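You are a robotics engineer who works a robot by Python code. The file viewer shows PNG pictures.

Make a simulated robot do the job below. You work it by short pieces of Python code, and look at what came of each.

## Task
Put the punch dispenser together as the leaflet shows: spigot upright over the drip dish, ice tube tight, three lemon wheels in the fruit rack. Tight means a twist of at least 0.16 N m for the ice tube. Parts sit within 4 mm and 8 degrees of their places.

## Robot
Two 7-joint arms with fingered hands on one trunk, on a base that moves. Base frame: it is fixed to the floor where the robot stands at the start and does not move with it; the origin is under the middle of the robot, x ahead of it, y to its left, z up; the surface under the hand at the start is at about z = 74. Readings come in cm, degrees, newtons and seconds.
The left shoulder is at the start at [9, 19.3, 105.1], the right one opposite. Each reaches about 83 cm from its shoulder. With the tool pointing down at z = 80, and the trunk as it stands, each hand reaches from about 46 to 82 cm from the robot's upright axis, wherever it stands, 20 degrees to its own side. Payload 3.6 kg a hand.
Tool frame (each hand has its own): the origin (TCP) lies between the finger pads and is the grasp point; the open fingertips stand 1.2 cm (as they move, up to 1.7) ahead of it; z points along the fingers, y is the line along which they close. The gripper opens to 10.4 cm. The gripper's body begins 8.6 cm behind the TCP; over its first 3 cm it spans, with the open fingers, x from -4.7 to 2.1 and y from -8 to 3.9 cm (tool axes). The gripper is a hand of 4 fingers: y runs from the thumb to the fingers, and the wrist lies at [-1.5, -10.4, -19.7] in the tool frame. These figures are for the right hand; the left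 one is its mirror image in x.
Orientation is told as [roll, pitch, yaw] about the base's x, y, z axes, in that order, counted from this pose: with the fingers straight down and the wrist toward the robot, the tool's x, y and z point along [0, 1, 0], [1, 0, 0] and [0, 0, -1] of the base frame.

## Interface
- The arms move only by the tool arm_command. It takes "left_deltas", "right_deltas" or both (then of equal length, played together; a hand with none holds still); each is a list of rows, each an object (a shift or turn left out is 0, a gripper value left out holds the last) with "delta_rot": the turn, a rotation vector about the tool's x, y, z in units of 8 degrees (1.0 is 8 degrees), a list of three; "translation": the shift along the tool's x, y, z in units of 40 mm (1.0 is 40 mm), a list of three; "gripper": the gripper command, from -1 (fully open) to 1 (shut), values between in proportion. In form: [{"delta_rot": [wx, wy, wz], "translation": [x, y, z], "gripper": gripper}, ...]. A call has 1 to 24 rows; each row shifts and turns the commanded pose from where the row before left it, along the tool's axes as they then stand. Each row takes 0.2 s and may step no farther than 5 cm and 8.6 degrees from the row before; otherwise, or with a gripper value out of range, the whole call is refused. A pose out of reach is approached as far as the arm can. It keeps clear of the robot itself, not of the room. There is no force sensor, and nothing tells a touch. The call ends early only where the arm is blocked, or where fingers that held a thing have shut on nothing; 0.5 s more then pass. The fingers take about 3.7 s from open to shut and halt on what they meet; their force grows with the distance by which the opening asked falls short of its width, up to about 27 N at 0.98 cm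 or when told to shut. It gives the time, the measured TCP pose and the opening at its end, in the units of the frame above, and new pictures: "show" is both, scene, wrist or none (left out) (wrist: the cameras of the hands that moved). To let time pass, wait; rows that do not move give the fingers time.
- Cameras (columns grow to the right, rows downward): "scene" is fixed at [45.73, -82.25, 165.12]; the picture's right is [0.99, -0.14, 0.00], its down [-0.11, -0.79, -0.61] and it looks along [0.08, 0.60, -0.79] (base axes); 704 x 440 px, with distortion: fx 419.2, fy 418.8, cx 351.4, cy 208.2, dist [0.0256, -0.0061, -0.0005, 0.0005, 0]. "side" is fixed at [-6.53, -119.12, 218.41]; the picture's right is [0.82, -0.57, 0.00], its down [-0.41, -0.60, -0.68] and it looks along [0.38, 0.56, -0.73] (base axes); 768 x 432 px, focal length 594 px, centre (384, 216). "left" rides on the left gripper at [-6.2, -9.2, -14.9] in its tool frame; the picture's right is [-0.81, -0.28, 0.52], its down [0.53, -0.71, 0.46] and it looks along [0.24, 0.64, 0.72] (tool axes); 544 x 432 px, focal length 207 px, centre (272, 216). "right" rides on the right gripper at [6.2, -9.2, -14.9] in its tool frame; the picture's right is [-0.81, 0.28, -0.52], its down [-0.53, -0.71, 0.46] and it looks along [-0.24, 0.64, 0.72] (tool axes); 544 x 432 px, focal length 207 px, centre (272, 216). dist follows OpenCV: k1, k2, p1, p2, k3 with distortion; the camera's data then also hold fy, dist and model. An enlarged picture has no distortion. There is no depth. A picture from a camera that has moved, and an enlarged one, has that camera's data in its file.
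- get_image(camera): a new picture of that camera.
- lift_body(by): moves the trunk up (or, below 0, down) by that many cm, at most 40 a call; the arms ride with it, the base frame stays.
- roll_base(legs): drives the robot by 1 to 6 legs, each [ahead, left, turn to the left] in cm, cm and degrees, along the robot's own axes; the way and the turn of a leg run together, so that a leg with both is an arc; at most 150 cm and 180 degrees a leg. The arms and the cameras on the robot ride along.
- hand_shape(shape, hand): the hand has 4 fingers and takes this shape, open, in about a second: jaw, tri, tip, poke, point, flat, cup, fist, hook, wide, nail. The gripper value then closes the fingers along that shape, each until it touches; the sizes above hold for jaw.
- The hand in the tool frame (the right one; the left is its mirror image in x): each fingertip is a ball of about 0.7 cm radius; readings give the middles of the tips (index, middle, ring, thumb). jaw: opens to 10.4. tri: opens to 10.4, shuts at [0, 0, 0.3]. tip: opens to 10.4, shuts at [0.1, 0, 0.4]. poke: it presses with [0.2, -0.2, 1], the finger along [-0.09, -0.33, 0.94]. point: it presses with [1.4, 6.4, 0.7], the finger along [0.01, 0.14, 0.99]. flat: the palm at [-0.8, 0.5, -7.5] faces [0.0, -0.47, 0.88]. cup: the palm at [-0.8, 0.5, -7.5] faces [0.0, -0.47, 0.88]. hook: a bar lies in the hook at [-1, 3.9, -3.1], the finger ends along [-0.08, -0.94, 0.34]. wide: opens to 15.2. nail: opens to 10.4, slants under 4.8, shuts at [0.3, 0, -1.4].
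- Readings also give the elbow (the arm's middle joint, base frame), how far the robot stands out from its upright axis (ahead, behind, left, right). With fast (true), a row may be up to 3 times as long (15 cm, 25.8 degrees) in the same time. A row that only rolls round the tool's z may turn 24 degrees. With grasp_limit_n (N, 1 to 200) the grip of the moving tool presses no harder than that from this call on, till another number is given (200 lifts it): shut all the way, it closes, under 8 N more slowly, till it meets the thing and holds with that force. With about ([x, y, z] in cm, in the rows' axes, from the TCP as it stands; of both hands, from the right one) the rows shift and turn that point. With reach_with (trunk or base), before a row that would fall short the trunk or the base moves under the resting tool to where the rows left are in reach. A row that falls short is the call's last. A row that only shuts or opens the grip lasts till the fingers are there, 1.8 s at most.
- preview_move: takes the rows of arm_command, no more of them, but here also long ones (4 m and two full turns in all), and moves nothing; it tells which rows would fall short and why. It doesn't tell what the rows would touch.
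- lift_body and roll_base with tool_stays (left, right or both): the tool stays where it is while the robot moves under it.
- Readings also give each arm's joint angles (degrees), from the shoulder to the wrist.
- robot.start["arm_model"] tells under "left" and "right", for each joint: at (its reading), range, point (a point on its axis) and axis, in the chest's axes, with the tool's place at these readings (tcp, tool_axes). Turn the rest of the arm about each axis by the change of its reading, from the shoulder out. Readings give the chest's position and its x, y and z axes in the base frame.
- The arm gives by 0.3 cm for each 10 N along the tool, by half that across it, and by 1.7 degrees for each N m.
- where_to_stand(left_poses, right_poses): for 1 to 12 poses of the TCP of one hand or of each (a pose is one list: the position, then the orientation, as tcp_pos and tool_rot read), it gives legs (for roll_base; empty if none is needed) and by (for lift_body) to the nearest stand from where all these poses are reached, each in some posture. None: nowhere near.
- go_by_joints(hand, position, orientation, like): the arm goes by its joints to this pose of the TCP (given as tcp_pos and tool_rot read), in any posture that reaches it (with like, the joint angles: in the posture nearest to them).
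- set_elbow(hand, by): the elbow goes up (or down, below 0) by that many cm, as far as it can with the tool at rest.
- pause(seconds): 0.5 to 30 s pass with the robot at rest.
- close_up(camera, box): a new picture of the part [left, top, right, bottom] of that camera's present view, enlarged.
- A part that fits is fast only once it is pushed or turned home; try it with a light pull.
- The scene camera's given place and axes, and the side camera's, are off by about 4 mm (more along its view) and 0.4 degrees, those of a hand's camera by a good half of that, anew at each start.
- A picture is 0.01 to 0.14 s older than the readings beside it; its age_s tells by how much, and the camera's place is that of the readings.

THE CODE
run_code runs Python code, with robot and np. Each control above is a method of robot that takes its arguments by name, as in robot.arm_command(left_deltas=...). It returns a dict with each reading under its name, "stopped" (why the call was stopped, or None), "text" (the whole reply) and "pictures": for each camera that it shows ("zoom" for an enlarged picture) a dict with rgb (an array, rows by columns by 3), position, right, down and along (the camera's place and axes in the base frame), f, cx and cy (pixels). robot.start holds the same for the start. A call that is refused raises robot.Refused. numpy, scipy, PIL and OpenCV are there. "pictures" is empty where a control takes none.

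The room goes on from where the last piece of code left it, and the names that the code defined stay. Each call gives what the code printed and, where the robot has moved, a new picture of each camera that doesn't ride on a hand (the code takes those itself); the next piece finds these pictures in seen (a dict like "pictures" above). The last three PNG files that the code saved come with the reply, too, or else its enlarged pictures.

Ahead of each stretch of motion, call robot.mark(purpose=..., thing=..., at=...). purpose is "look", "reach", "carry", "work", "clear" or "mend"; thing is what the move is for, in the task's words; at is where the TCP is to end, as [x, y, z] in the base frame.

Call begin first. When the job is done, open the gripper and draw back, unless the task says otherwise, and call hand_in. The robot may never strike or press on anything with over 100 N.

Request:
begin()

```text
The code runs in /workdir/runs/start0.
time: 0.0
left_tcp_pos: [52.3, 4.73, 109.33]
left_tool_rot: [-0.1, 0.1, 0.0]
left_finger_gap: 10.37
left_shape: jaw
left_fingertips: [[-0.58, 5.81, 0.28], [1.11, 5.95, 0.42], [2.8, 6.05, 0.01], [-0.08, -5.87, 0.19]]
left_joint angles: [135.4, 23.1, -56.1, 101.3, 68.0, -115.2, 65.8]
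left_elbow: [37.92, 29.42, 111.85]
right_tcp_pos: [36.33, -35.89, 107.9]
right_tool_rot: [0.0, 0.0, 0.0]
right_finger_gap: 10.38
right_shape: jaw
right_fingertips: [[0.49, 5.82, 0.33], [-1.04, 5.89, 0.5], [-2.79, 5.96, 0.0], [0.01, -5.98, 0.27]]
right_joint angles: [41.3, 88.4, 47.8, 124.0, 98.5, -104.7, 34.0]
right_elbow: [10.58, -50.69, 106.48]
trunk travel left (down, up): [-28.0, 25.6]
robot x, y, heading: [-0.15, -0.09, 0.2]
stands out: [59.8, 28.8, 36.5, 57.0]
chest position: [7.32, 0.05, 106.31]
chest axes: [[0.8166, 0.0, -0.5772], [0.0, 1.0, 0.0], [0.5772, 0.0, 0.8166]]
at 0 s; pictures: scene, side
```

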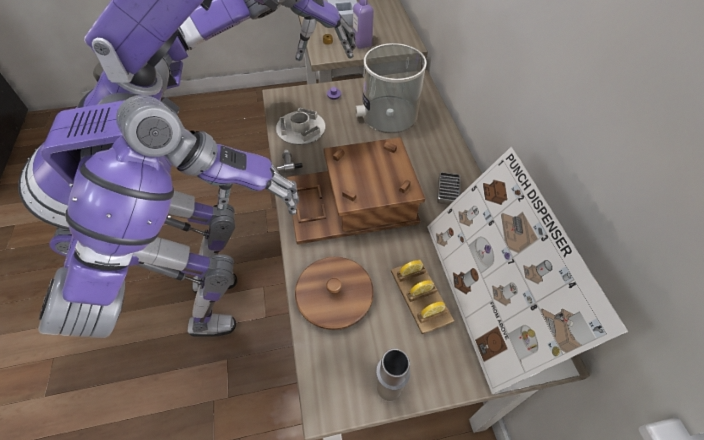

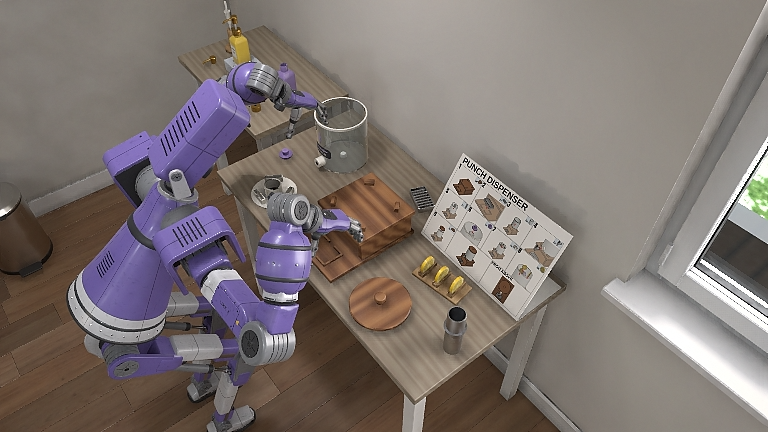

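```python
from PIL import Image
import os
print(os.getcwd())
def save(p,name,scale=1):
    im=Image.fromarray(p['rgb'] if isinstance(p,dict) else p)
    if scale!=1: im=im.resize((int(im.width*scale),int(im.height*scale)),Image.LANCZOS)
    im.save(name)
z=robot.close_up(camera='side',box=[415,145,585,325])
print(z.keys()); print(z['text'])
p=z['pictures']['zoom']; print({k:(v if k!='rgb' else v.shape) for k,v in p.items()})
save(p,'a.png')
z2=robot.close_up(camera='scene',box=[420,140,640,400])
p2=z2['pictures']['zoom']; save(p2,'b.png')
print(robot.start.keys())
print(robot.start['arm_model'])
```

```text
/workdir/runs/start0
dict_keys(['stopped', 'text', '2.40 times; it has an f, cx and cy of its own', 'pictures'])
2.40 times; it has an f, cx and cy of its own
{'position': array([  -6.53, -119.12,  218.41]), 'right': array([ 0.8246, -0.5657,  0.    ]), 'down': array([-0.415 , -0.605 , -0.6795]), 'along': array([ 0.3844,  0.5603, -0.7337]), 'f': 1424.3, 'cx': 105.6, 'cy': 170.4, 'age_s': 0.073, 'rgb': (432, 768, 3)}
dict_keys(['stopped', 'text', 'time', 'left_tcp_pos', 'left_tool_rot', 'left_finger_gap', 'left_shape', 'left_fingertips', 'left_joint angles', 'left_elbow', 'right_tcp_pos', 'right_tool_rot', 'right_finger_gap', 'right_shape', 'right_fingertips', 'right_joint angles', 'right_elbow', 'trunk travel left (down, up)', 'robot x, y, heading', 'stands out', 'chest position', 'chest axes', 'pictures', 'arm_model'])
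{'left': {'at': [135.35, 23.14, -56.08, 101.35, 68.01, -115.17, 65.79], 'range': [[-66.0, 170.0], [-23.0, 147.0], [-147.0, 147.0], [2.0, 144.0], [-164.0, 164.0], [-115.0, 115.0], [-172.0, 172.0]], 'point': [[2.0, 12.46, 0.0], [2.0, 19.26, 0.0], [8.05, 22.94, 6.12], [21.67, 29.29, 22.23], [20.73, 22.37, 28.91], [15.02, 6.21, 38.38], [20.26, 6.21, 36.7]], 'axis': [[0.0, -1.0, 0.0], [-0.7115, 0.0, 0.7027], [-0.6462, -0.3929, -0.6542], [0.7445, -0.5132, -0.4271], [0.2918, 0.8254, -0.4832], [-0.278, -0.4102, -0.8686], [-0.9524, 0.0, 0.3049]], 'slides': [False, False, False, False, False, False, False], 'tcp': [34.93, 4.71, 28.3], 'tool_axes': [[0.0, 1.0, -0.0001], [0.8166, 0.0001, 0.5772], [0.5772, 0.0, -0.8166]]}, 'right': {'at': [41.33, 88.43, 47.8, 123.95, 98.47, -104.7, 34.04], 'range': [[-66.0, 170.0], [-23.0, 147.0], [-147.0, 147.0], [2.0, 144.0], [-164.0, 164.0], [-115.0, 115.0], [-172.0, 172.0]], 'point': [[2.0, -12.46, 0.0], [2.0, -19.26, 0.0], [2.17, -28.62, -0.19], [2.61, -50.51, 2.27], [2.7, -47.97, 11.6], [2.75, -37.36, 28.07], [7.99, -37.36, 26.39]], 'axis': [[0.0, -1.0, 0.0], [-0.7509, 0.0, -0.6604], [0.018, -0.9996, -0.0205], [-0.9997, -0.0183, 0.015], [0.0027, 0.5415, 0.8407], [0.1706, -0.8286, 0.5332], [0.9524, 0.0, -0.3048]], 'slides': [False, False, False, False, False, False, False], 'tcp': [22.67, -35.87, 17.99], 'tool_axes': [[0.0, 1.0, -0.0001], [0.8166, 0.0, 0.5772], [0.5772, -0.0001, -0.8166]]}}
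at 0 s; pictures: a.png, b.png
```

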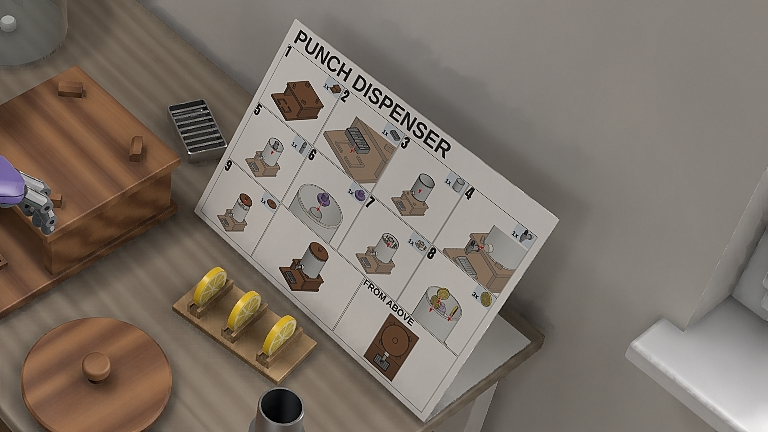

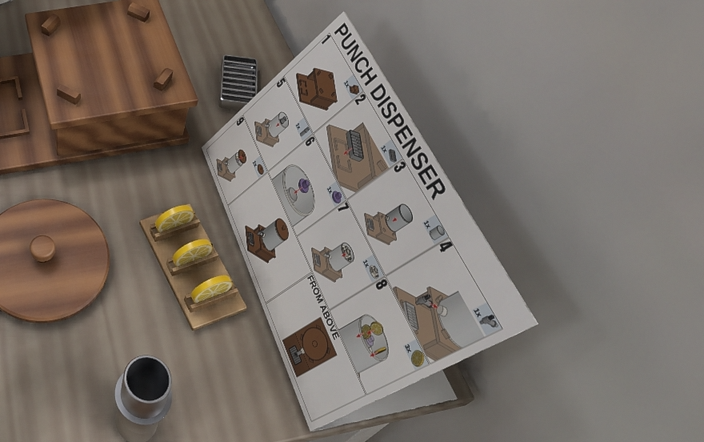

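```python
import cv2
S0=robot.start['pictures']
for k,v in S0.items(): print(k,{a:(b if a!='rgb' else b.shape) for a,b in v.items()})
def ray(p,u,v):
    if 'dist' in p and p['dist'] is not None:
        K=np.array([[p['f'],0,p['cx']],[0,p.get('fy',p['f']),p['cy']],[0,0,1]])
        x,y=cv2.undistortPoints(np.array([[[u,v]]],float),K,np.array(p['dist'],float))[0,0]
    else:
        x=(u-p['cx'])/p['f']; y=(v-p['cy'])/p.get('fy',p['f'])
    d=x*np.array(p['right'])+y*np.array(p['down'])+np.array(p['along'])
    return np.array(p['position'],float), d/np.linalg.norm(d)
def proj(p,X):
    X=np.atleast_2d(np.array(X,float))-np.array(p['position'])
    R=np.array([p['right'],p['down'],p['along']],float)
    c=X@np.linalg.inv(R)
    if 'dist' in p and p['dist'] is not None:
        K=np.array([[p['f'],0,p['cx']],[0,p.get('fy',p['f']),p['cy']],[0,0,1]])
        uv=cv2.projectPoints(c,np.zeros(3),np.zeros(3),K,np.array(p['dist'],float))[0][:,0]
    else:
        uv=np.c_[c[:,0]/c[:,2]*p['f']+p['cx'],c[:,1]/c[:,2]*p.get('fy',p['f'])+p['cy']]
    return uv
def onz(p,u,v,z):
    o,d=ray(p,u,v); return o+d*(z-o[2])/d[2]
def tri(*obs):
    A=np.zeros((3,3));b=np.zeros(3);rs=[]
    for p,u,v in obs:
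        o,d=ray(p,u,v);M=np.eye(3)-np.outer(d,d);A+=M;b+=M@o;rs.append((o,M))
    X=np.linalg.solve(A,b)
    return X,[float(np.linalg.norm(M@(X-o))) for o,M in rs]
def zoom(cam,box):
    return robot.close_up(camera=cam,box=[int(round(x)) for x in box])['pictures']['zoom']
def zoomat(cam,X,k=6,base=None):
    b=base or S0[cam]
    u,v=proj(b,X)[0]; h,w=b['rgb'].shape[:2]
    W=w/k/2;H=h/k/2
    u=min(max(u,W),w-W);v=min(max(v,H),h-H)
    return zoom(cam,[u-W,v-H,u+W,v+H])
np.set_printoptions(precision=2,suppress=True,linewidth=160)
cs=[((296,19),(344,12)),((558,219),(538,323)),((423,423),(311,431)),((195,211),(202,148))]
LC=[]
for a,b in cs:
    X,e=tri((p,*a),(p2,*b));print(X,e);LC.append(X)
LC=np.array(LC)
def leaf(s,t): return (LC[0]*(1-s)+LC[1]*s)*(1-t)+(LC[3]*(1-s)+LC[2]*s)*t
def panel(cam,s0,s1,t0,t1,W=600,H=600):
    z=zoomat(cam,leaf((s0+s1)/2,(t0+t1)/2),6 if cam=='side' else 4.6)
    uv=proj(z,[leaf(s0,t0),leaf(s1,t0),leaf(s1,t1),leaf(s0,t1)])
    M=cv2.getPerspectiveTransform(uv.astype(np.float32),np.float32([[0,0],[W,0],[W,H],[0,H]]))
    return cv2.warpPerspective(z['rgb'],M,(W,H),flags=cv2.INTER_CUBIC)
ts=[0.1,0.41,0.7,1.0]
for r in range(3):
    ims=[panel('side',c/4-0.005,(c+1)/4+0.005,ts[r]-0.01,ts[r+1]+0.01) for c in range(4)]
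    save(np.vstack([np.hstack(ims[:2]),np.hstack(ims[2:])]),f'r{r}.png')
```

```text
scene {'position': array([ 45.73, -82.25, 165.12]), 'right': array([ 0.9907, -0.1364,  0.    ]), 'down': array([-0.1083, -0.7872, -0.6072]), 'along': array([ 0.0828,  0.6015, -0.7946]), 'f': 419.2, 'cx': 351.4, 'cy': 208.2, 'fy': 418.8, 'dist': array([ 0.0256, -0.0061, -0.0005,  0.0005,  0.    ]), 'model': 'radial', 'age_s': 0.049, 'rgb': (440, 704, 3)}
right {'position': array([ 26.9 , -29.56, 122.82]), 'right': array([ 0.2748, -0.8097,  0.5185]), 'down': array([-0.7134, -0.5332, -0.4547]), 'along': array([ 0.6446, -0.245 , -0.7242]), 'f': 206.6, 'cx': 272.0, 'cy': 216.0, 'age_s': 0.032, 'rgb': (432, 544, 3)}
left {'position': array([ 42.88,  -1.51, 124.3 ]), 'right': array([-0.2749, -0.8109, -0.5166]), 'down': array([-0.7127,  0.5325, -0.4567]), 'along': array([ 0.6454,  0.2426, -0.7243]), 'f': 206.6, 'cx': 272.0, 'cy': 216.0, 'age_s': 0.042, 'rgb': (432, 544, 3)}
side {'position': array([  -6.53, -119.12,  218.41]), 'right': array([ 0.8246, -0.5657,  0.    ]), 'down': array([-0.415 , -0.605 , -0.6795]), 'along': array([ 0.3844,  0.5603, -0.7337]), 'f': 593.5, 'cx': 384.0, 'cy': 216.0, 'age_s': 0.073, 'rgb': (432, 768, 3)}
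[ 88.9  -21.89 101.1 ] [0.11623869547553844, 0.11623869547554648]
[ 91.32 -63.53 101.43] [0.13353669344045033, 0.13353669344044278]
[ 76.64 -64.37  74.98] [0.1955938126807604, 0.19559381268077414]
[ 73.68 -23.33  75.99] [0.16025023969523, 0.16025023969522278]
at 0 s; pictures: r0.png, r1.png, r2.png
```

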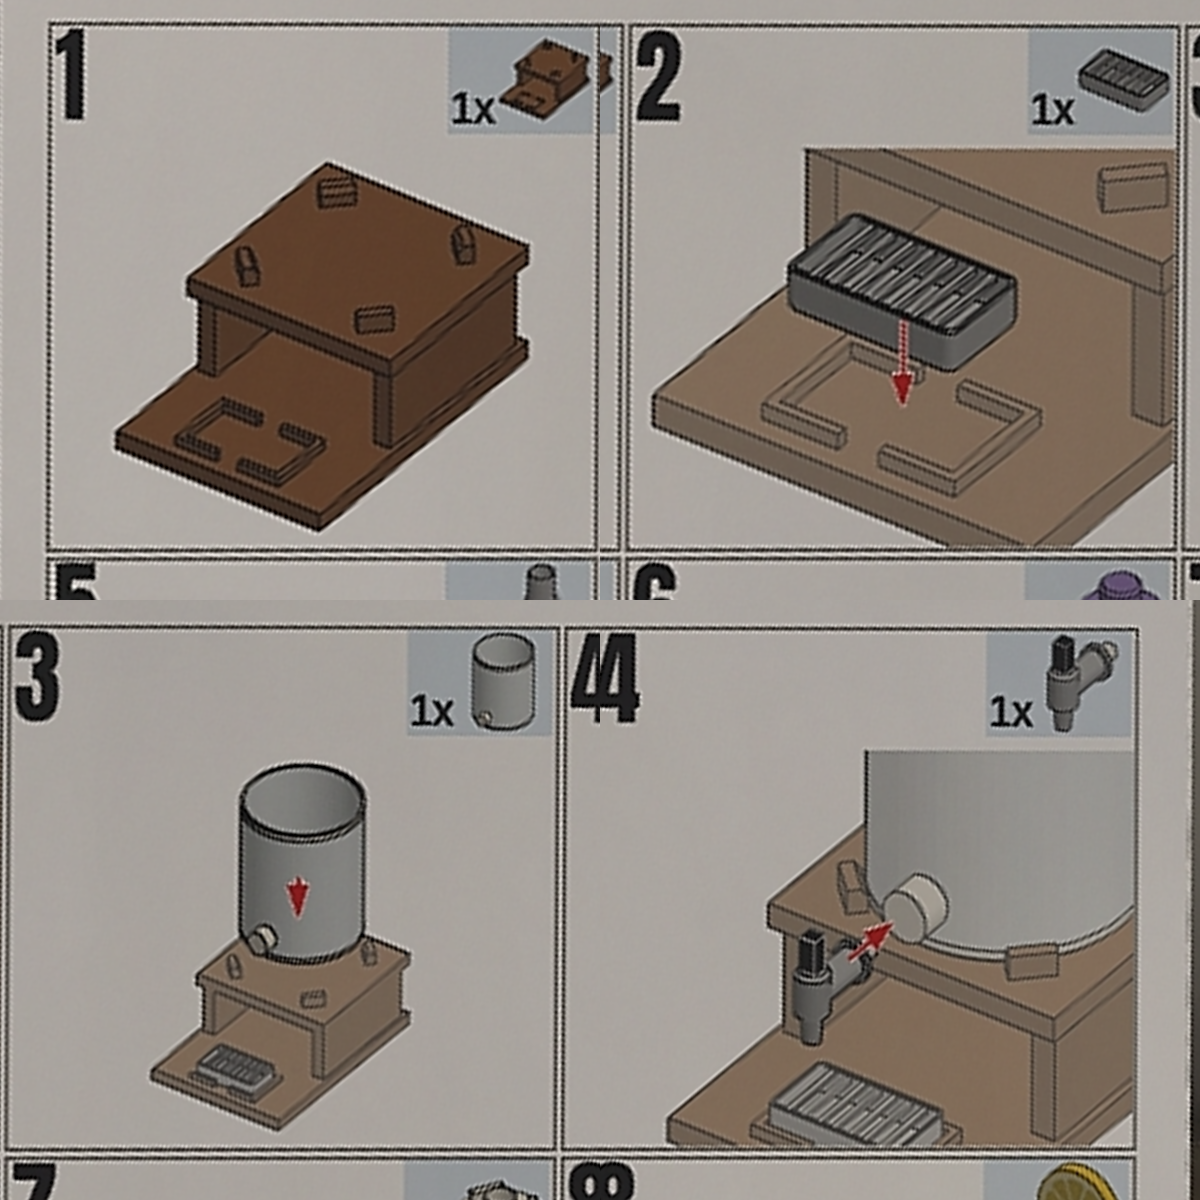

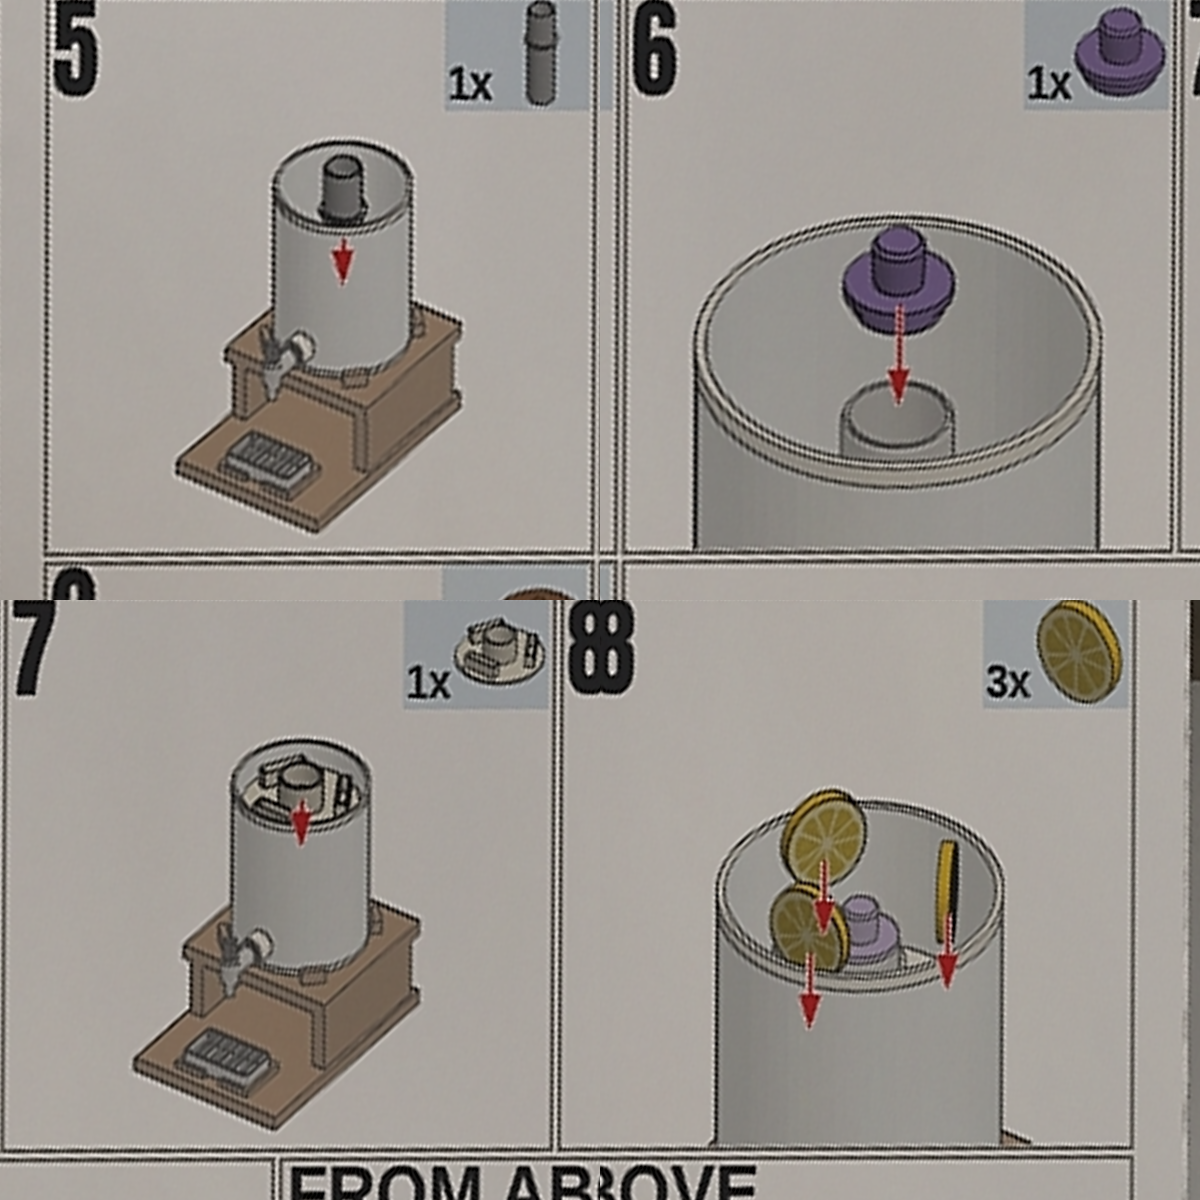

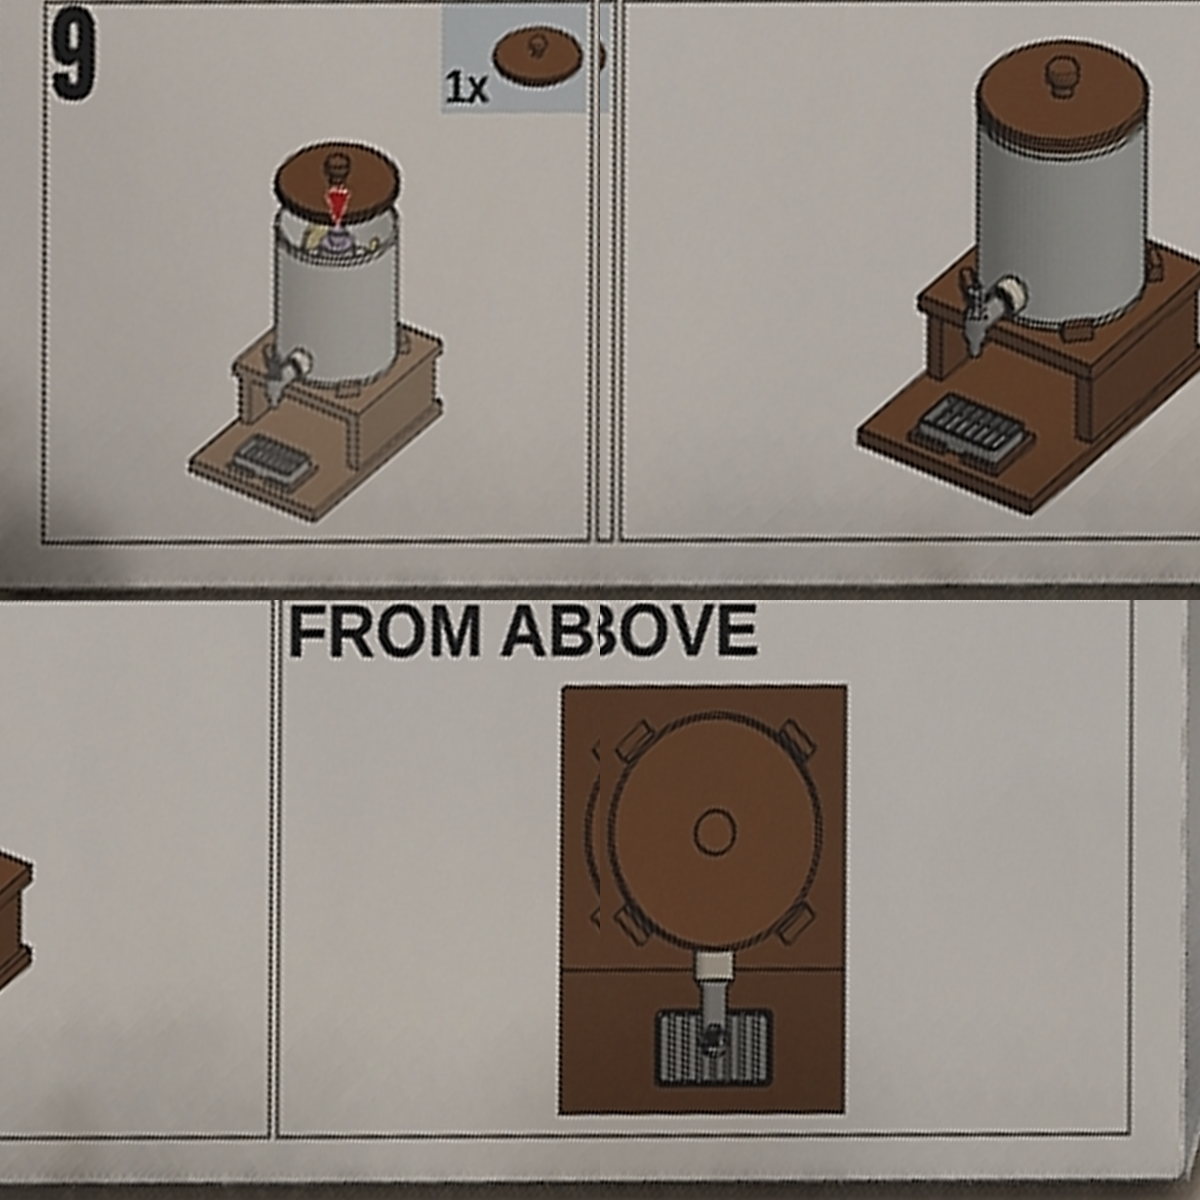

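```python
sc=S0['scene'];sd=S0['side']
items={'spigot':(289,161,76),'rack':(300,124,76),'cap':(335,93,75),'jar':(391,90,84),'dish':(449,186,76),'lemons':(422,294,77),'tube':(393,372,82),'lid':(334,291,76),'stand':(360,190,80)}
Z={}
for k,(u,v,z_) in items.items():
    X=onz(sc,u,v,z_);print(k,X)
    kk=3.5 if k in('stand',) else 4.2 if k=='jar' else 5 if k in('lemons','lid') else 6
    Z[k]=(zoomat('scene',X,kk),zoomat('side',X,kk))
def pair(ps,name,scale=1):
    H=max(p['rgb'].shape[0] for p in ps)
    save(np.hstack([np.pad(p['rgb'],((0,H-p['rgb'].shape[0]),(0,0),(0,0))) for p in ps]),name,scale)
def vpair(ps,name,scale=1):
    W=max(p['rgb'].shape[1] for p in ps)
    save(np.vstack([np.pad(p['rgb'],((0,0),(0,W-p['rgb'].shape[1]),(0,0))) for p in ps]),name,scale)
pair(Z['spigot'],'a.png');pair(Z['rack'],'b.png');pair(Z['jar'],'c.png')
```

```text
spigot [39.3   4.93 76.  ]
rack [43.51 20.58 76.  ]
cap [56.32 35.84 75.  ]
jar [72.6  23.13 84.  ]
dish [ 82.99 -10.78  76.  ]
lemons [ 67.52 -42.2   77.  ]
tube [ 56.89 -59.58  82.  ]
lid [ 47.71 -38.24  76.  ]
stand [ 57.68 -12.12  80.  ]
at 0 s; pictures: a.png, b.png, c.png
```

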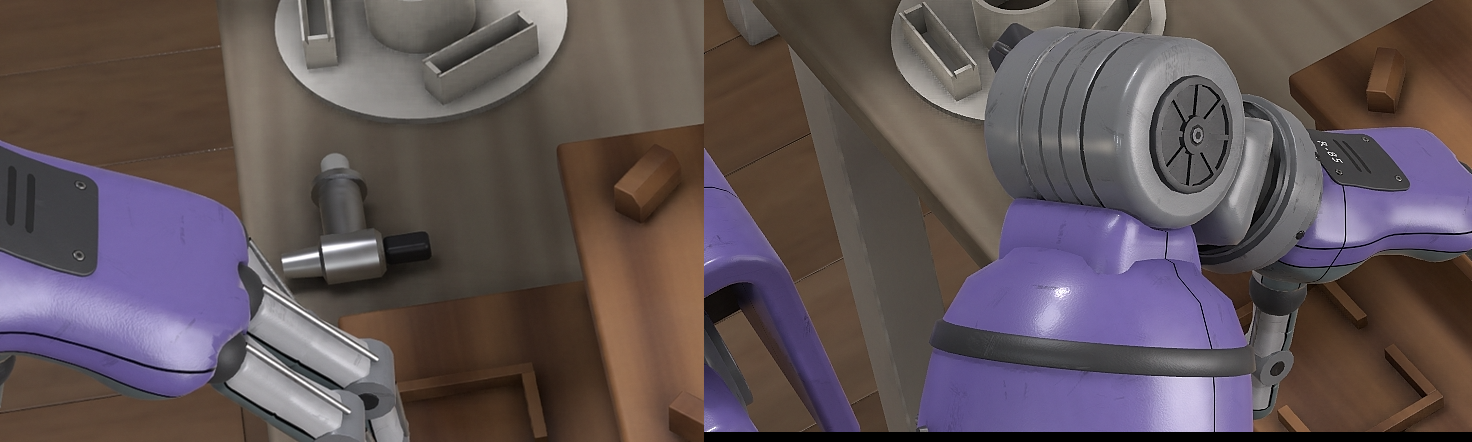

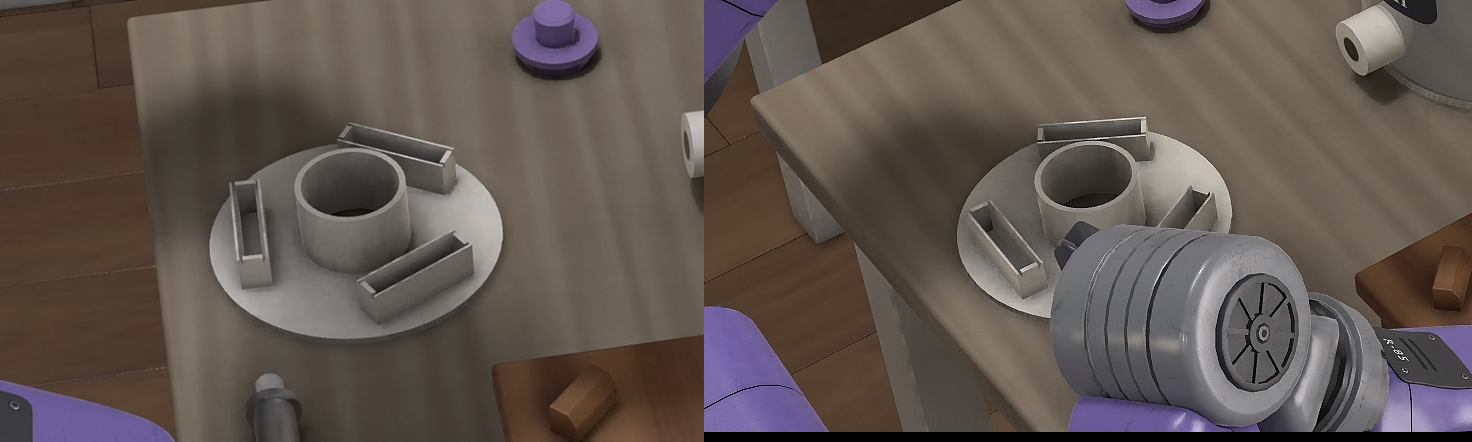

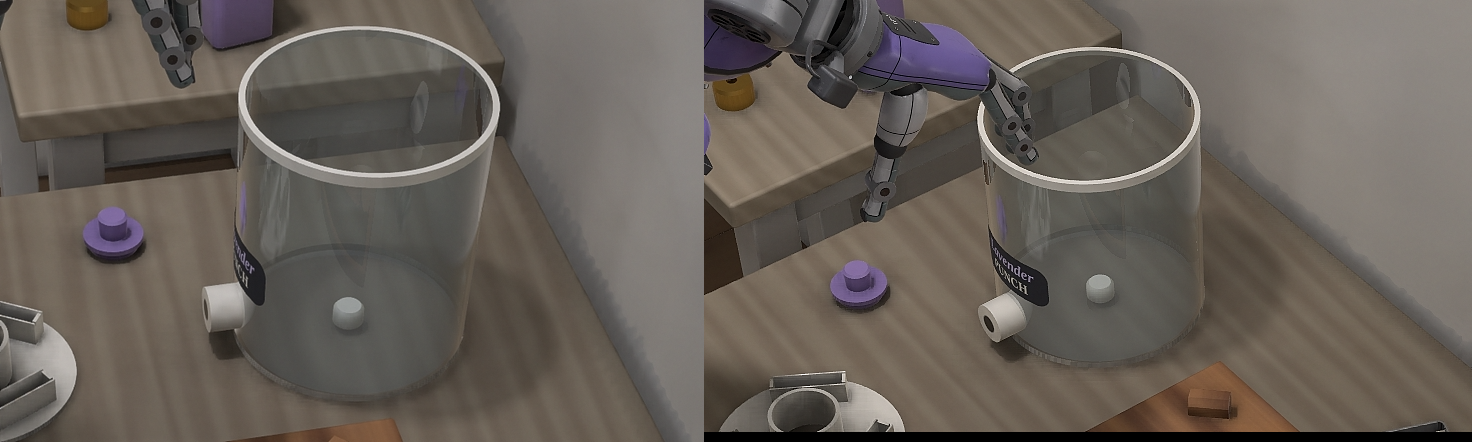

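```python
pair(Z['stand'],'a.png');pair(Z['dish'],'b.png');pair(Z['tube'],'c.png')
```

```text
at 0 s; pictures: a.png, b.png, c.png
```

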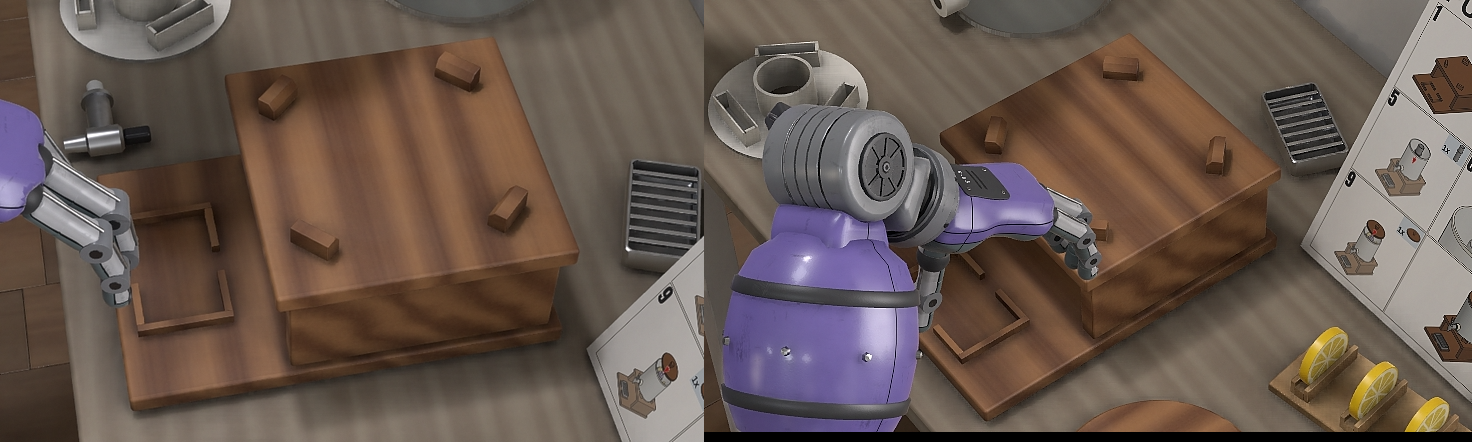

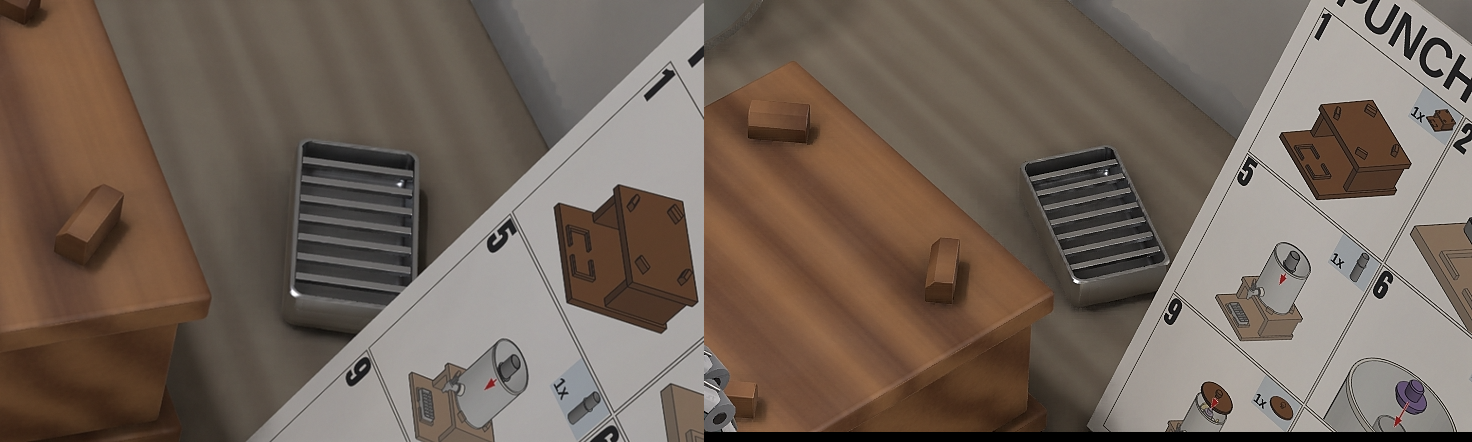

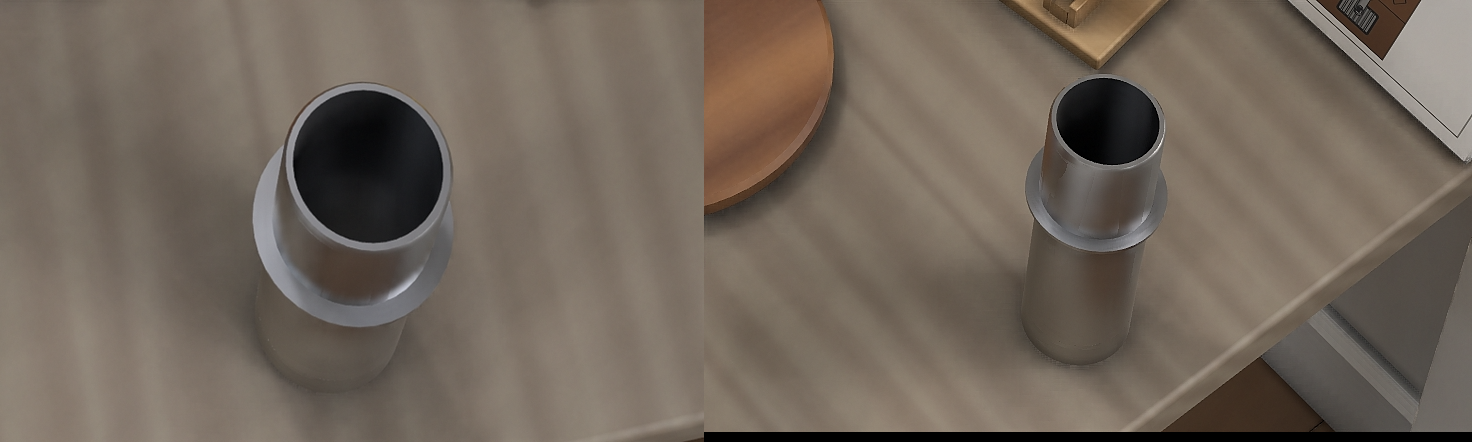

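```python
pair(Z['lemons'],'a.png');pair(Z['lid'],'b.png');pair([S0['left'],S0['right']],'c.png',1.5)
```

```text
at 0 s; pictures: a.png, b.png, c.png
```

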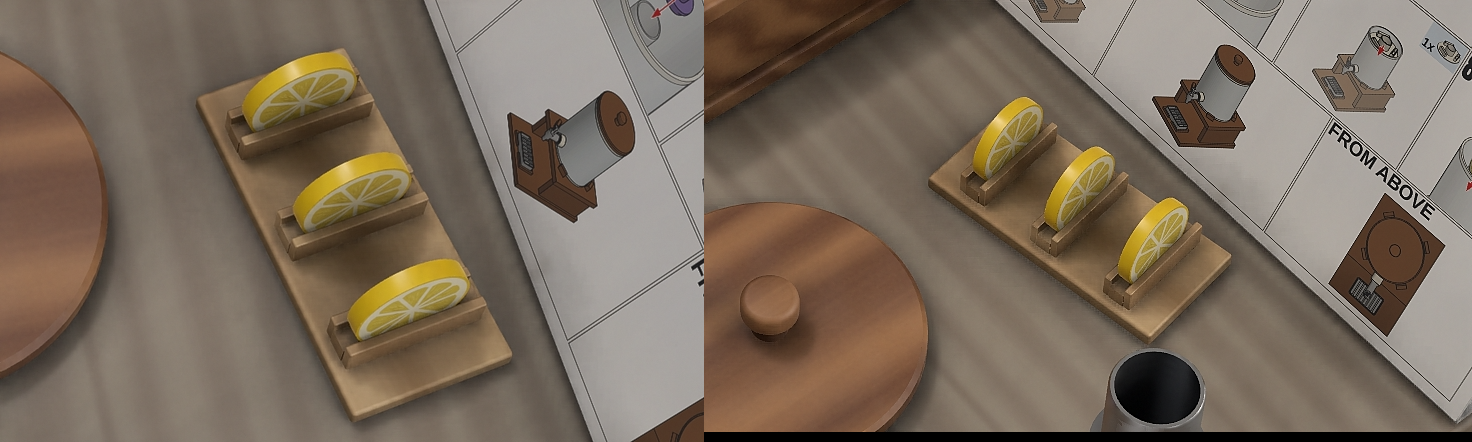

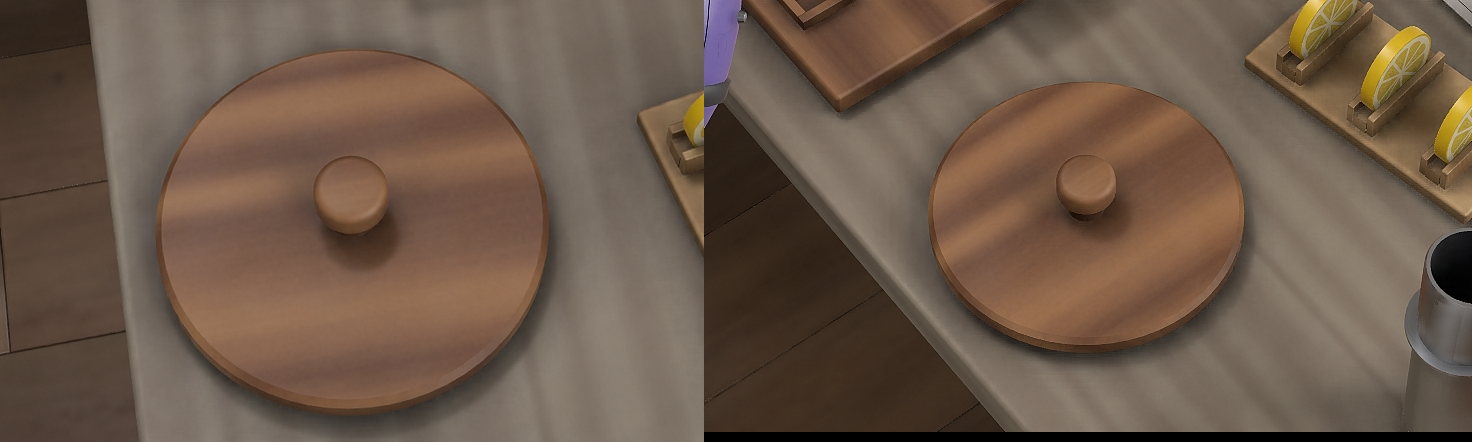

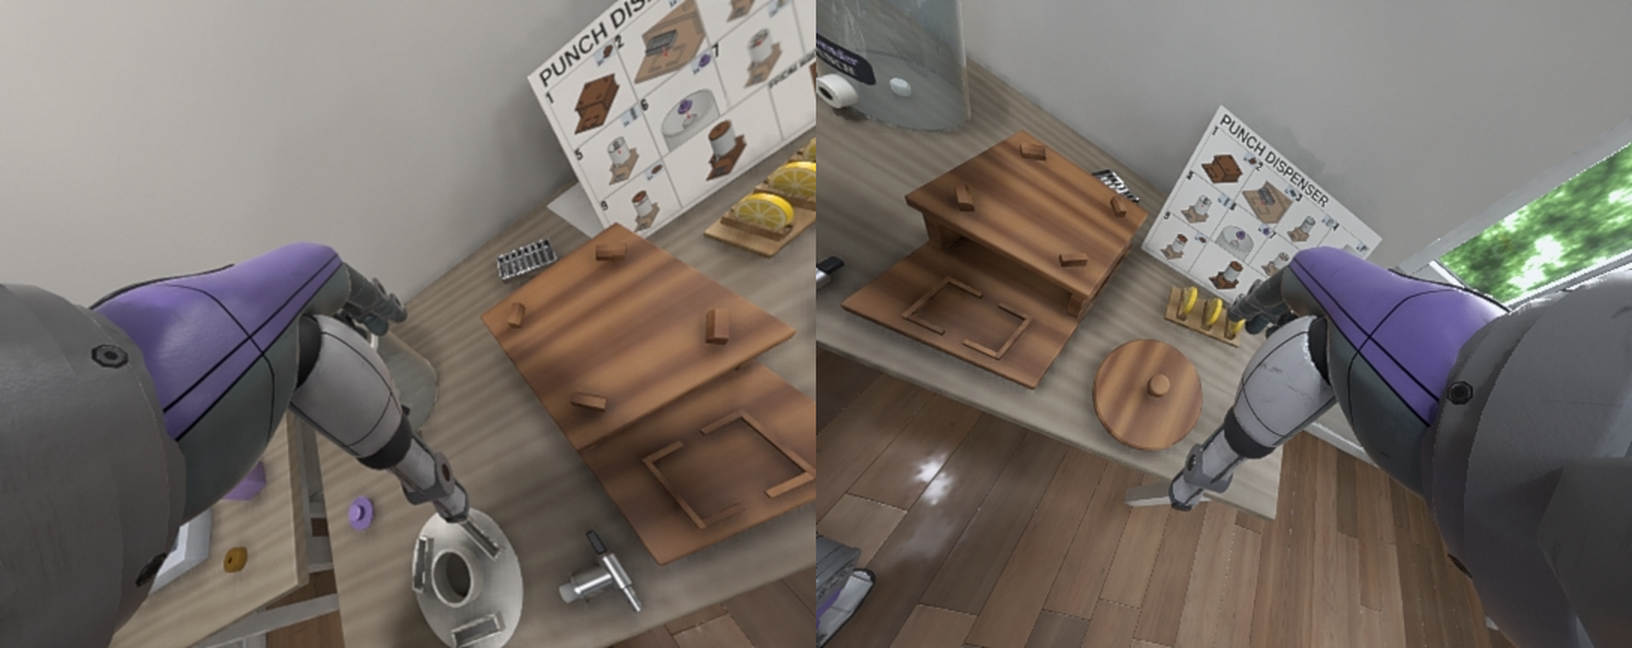

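```python
ZL={}
ZL['spigot']=zoomat('left',[39.3,5,75],6)
ZL['stand']=zoom('left',[300,140,544,390])
ZR={}
ZR['stand']=zoom('right',[5,80,245,270])
ZL['dish']=zoomat('left',[83,-10.8,76],6)
ZL['rack']=zoomat('left',[43.5,20.5,76],4)
ZR['jar']=zoom('right',[0,0,120,95])
pair([ZL['spigot'],ZL['dish']],'a.png',1.5);pair([ZL['stand'],ZR['stand']],'b.png',1.5);pair([ZL['rack'],ZR['jar']],'c.png',1.5)
```

```text
at 0 s; pictures: a.png, b.png, c.png
```

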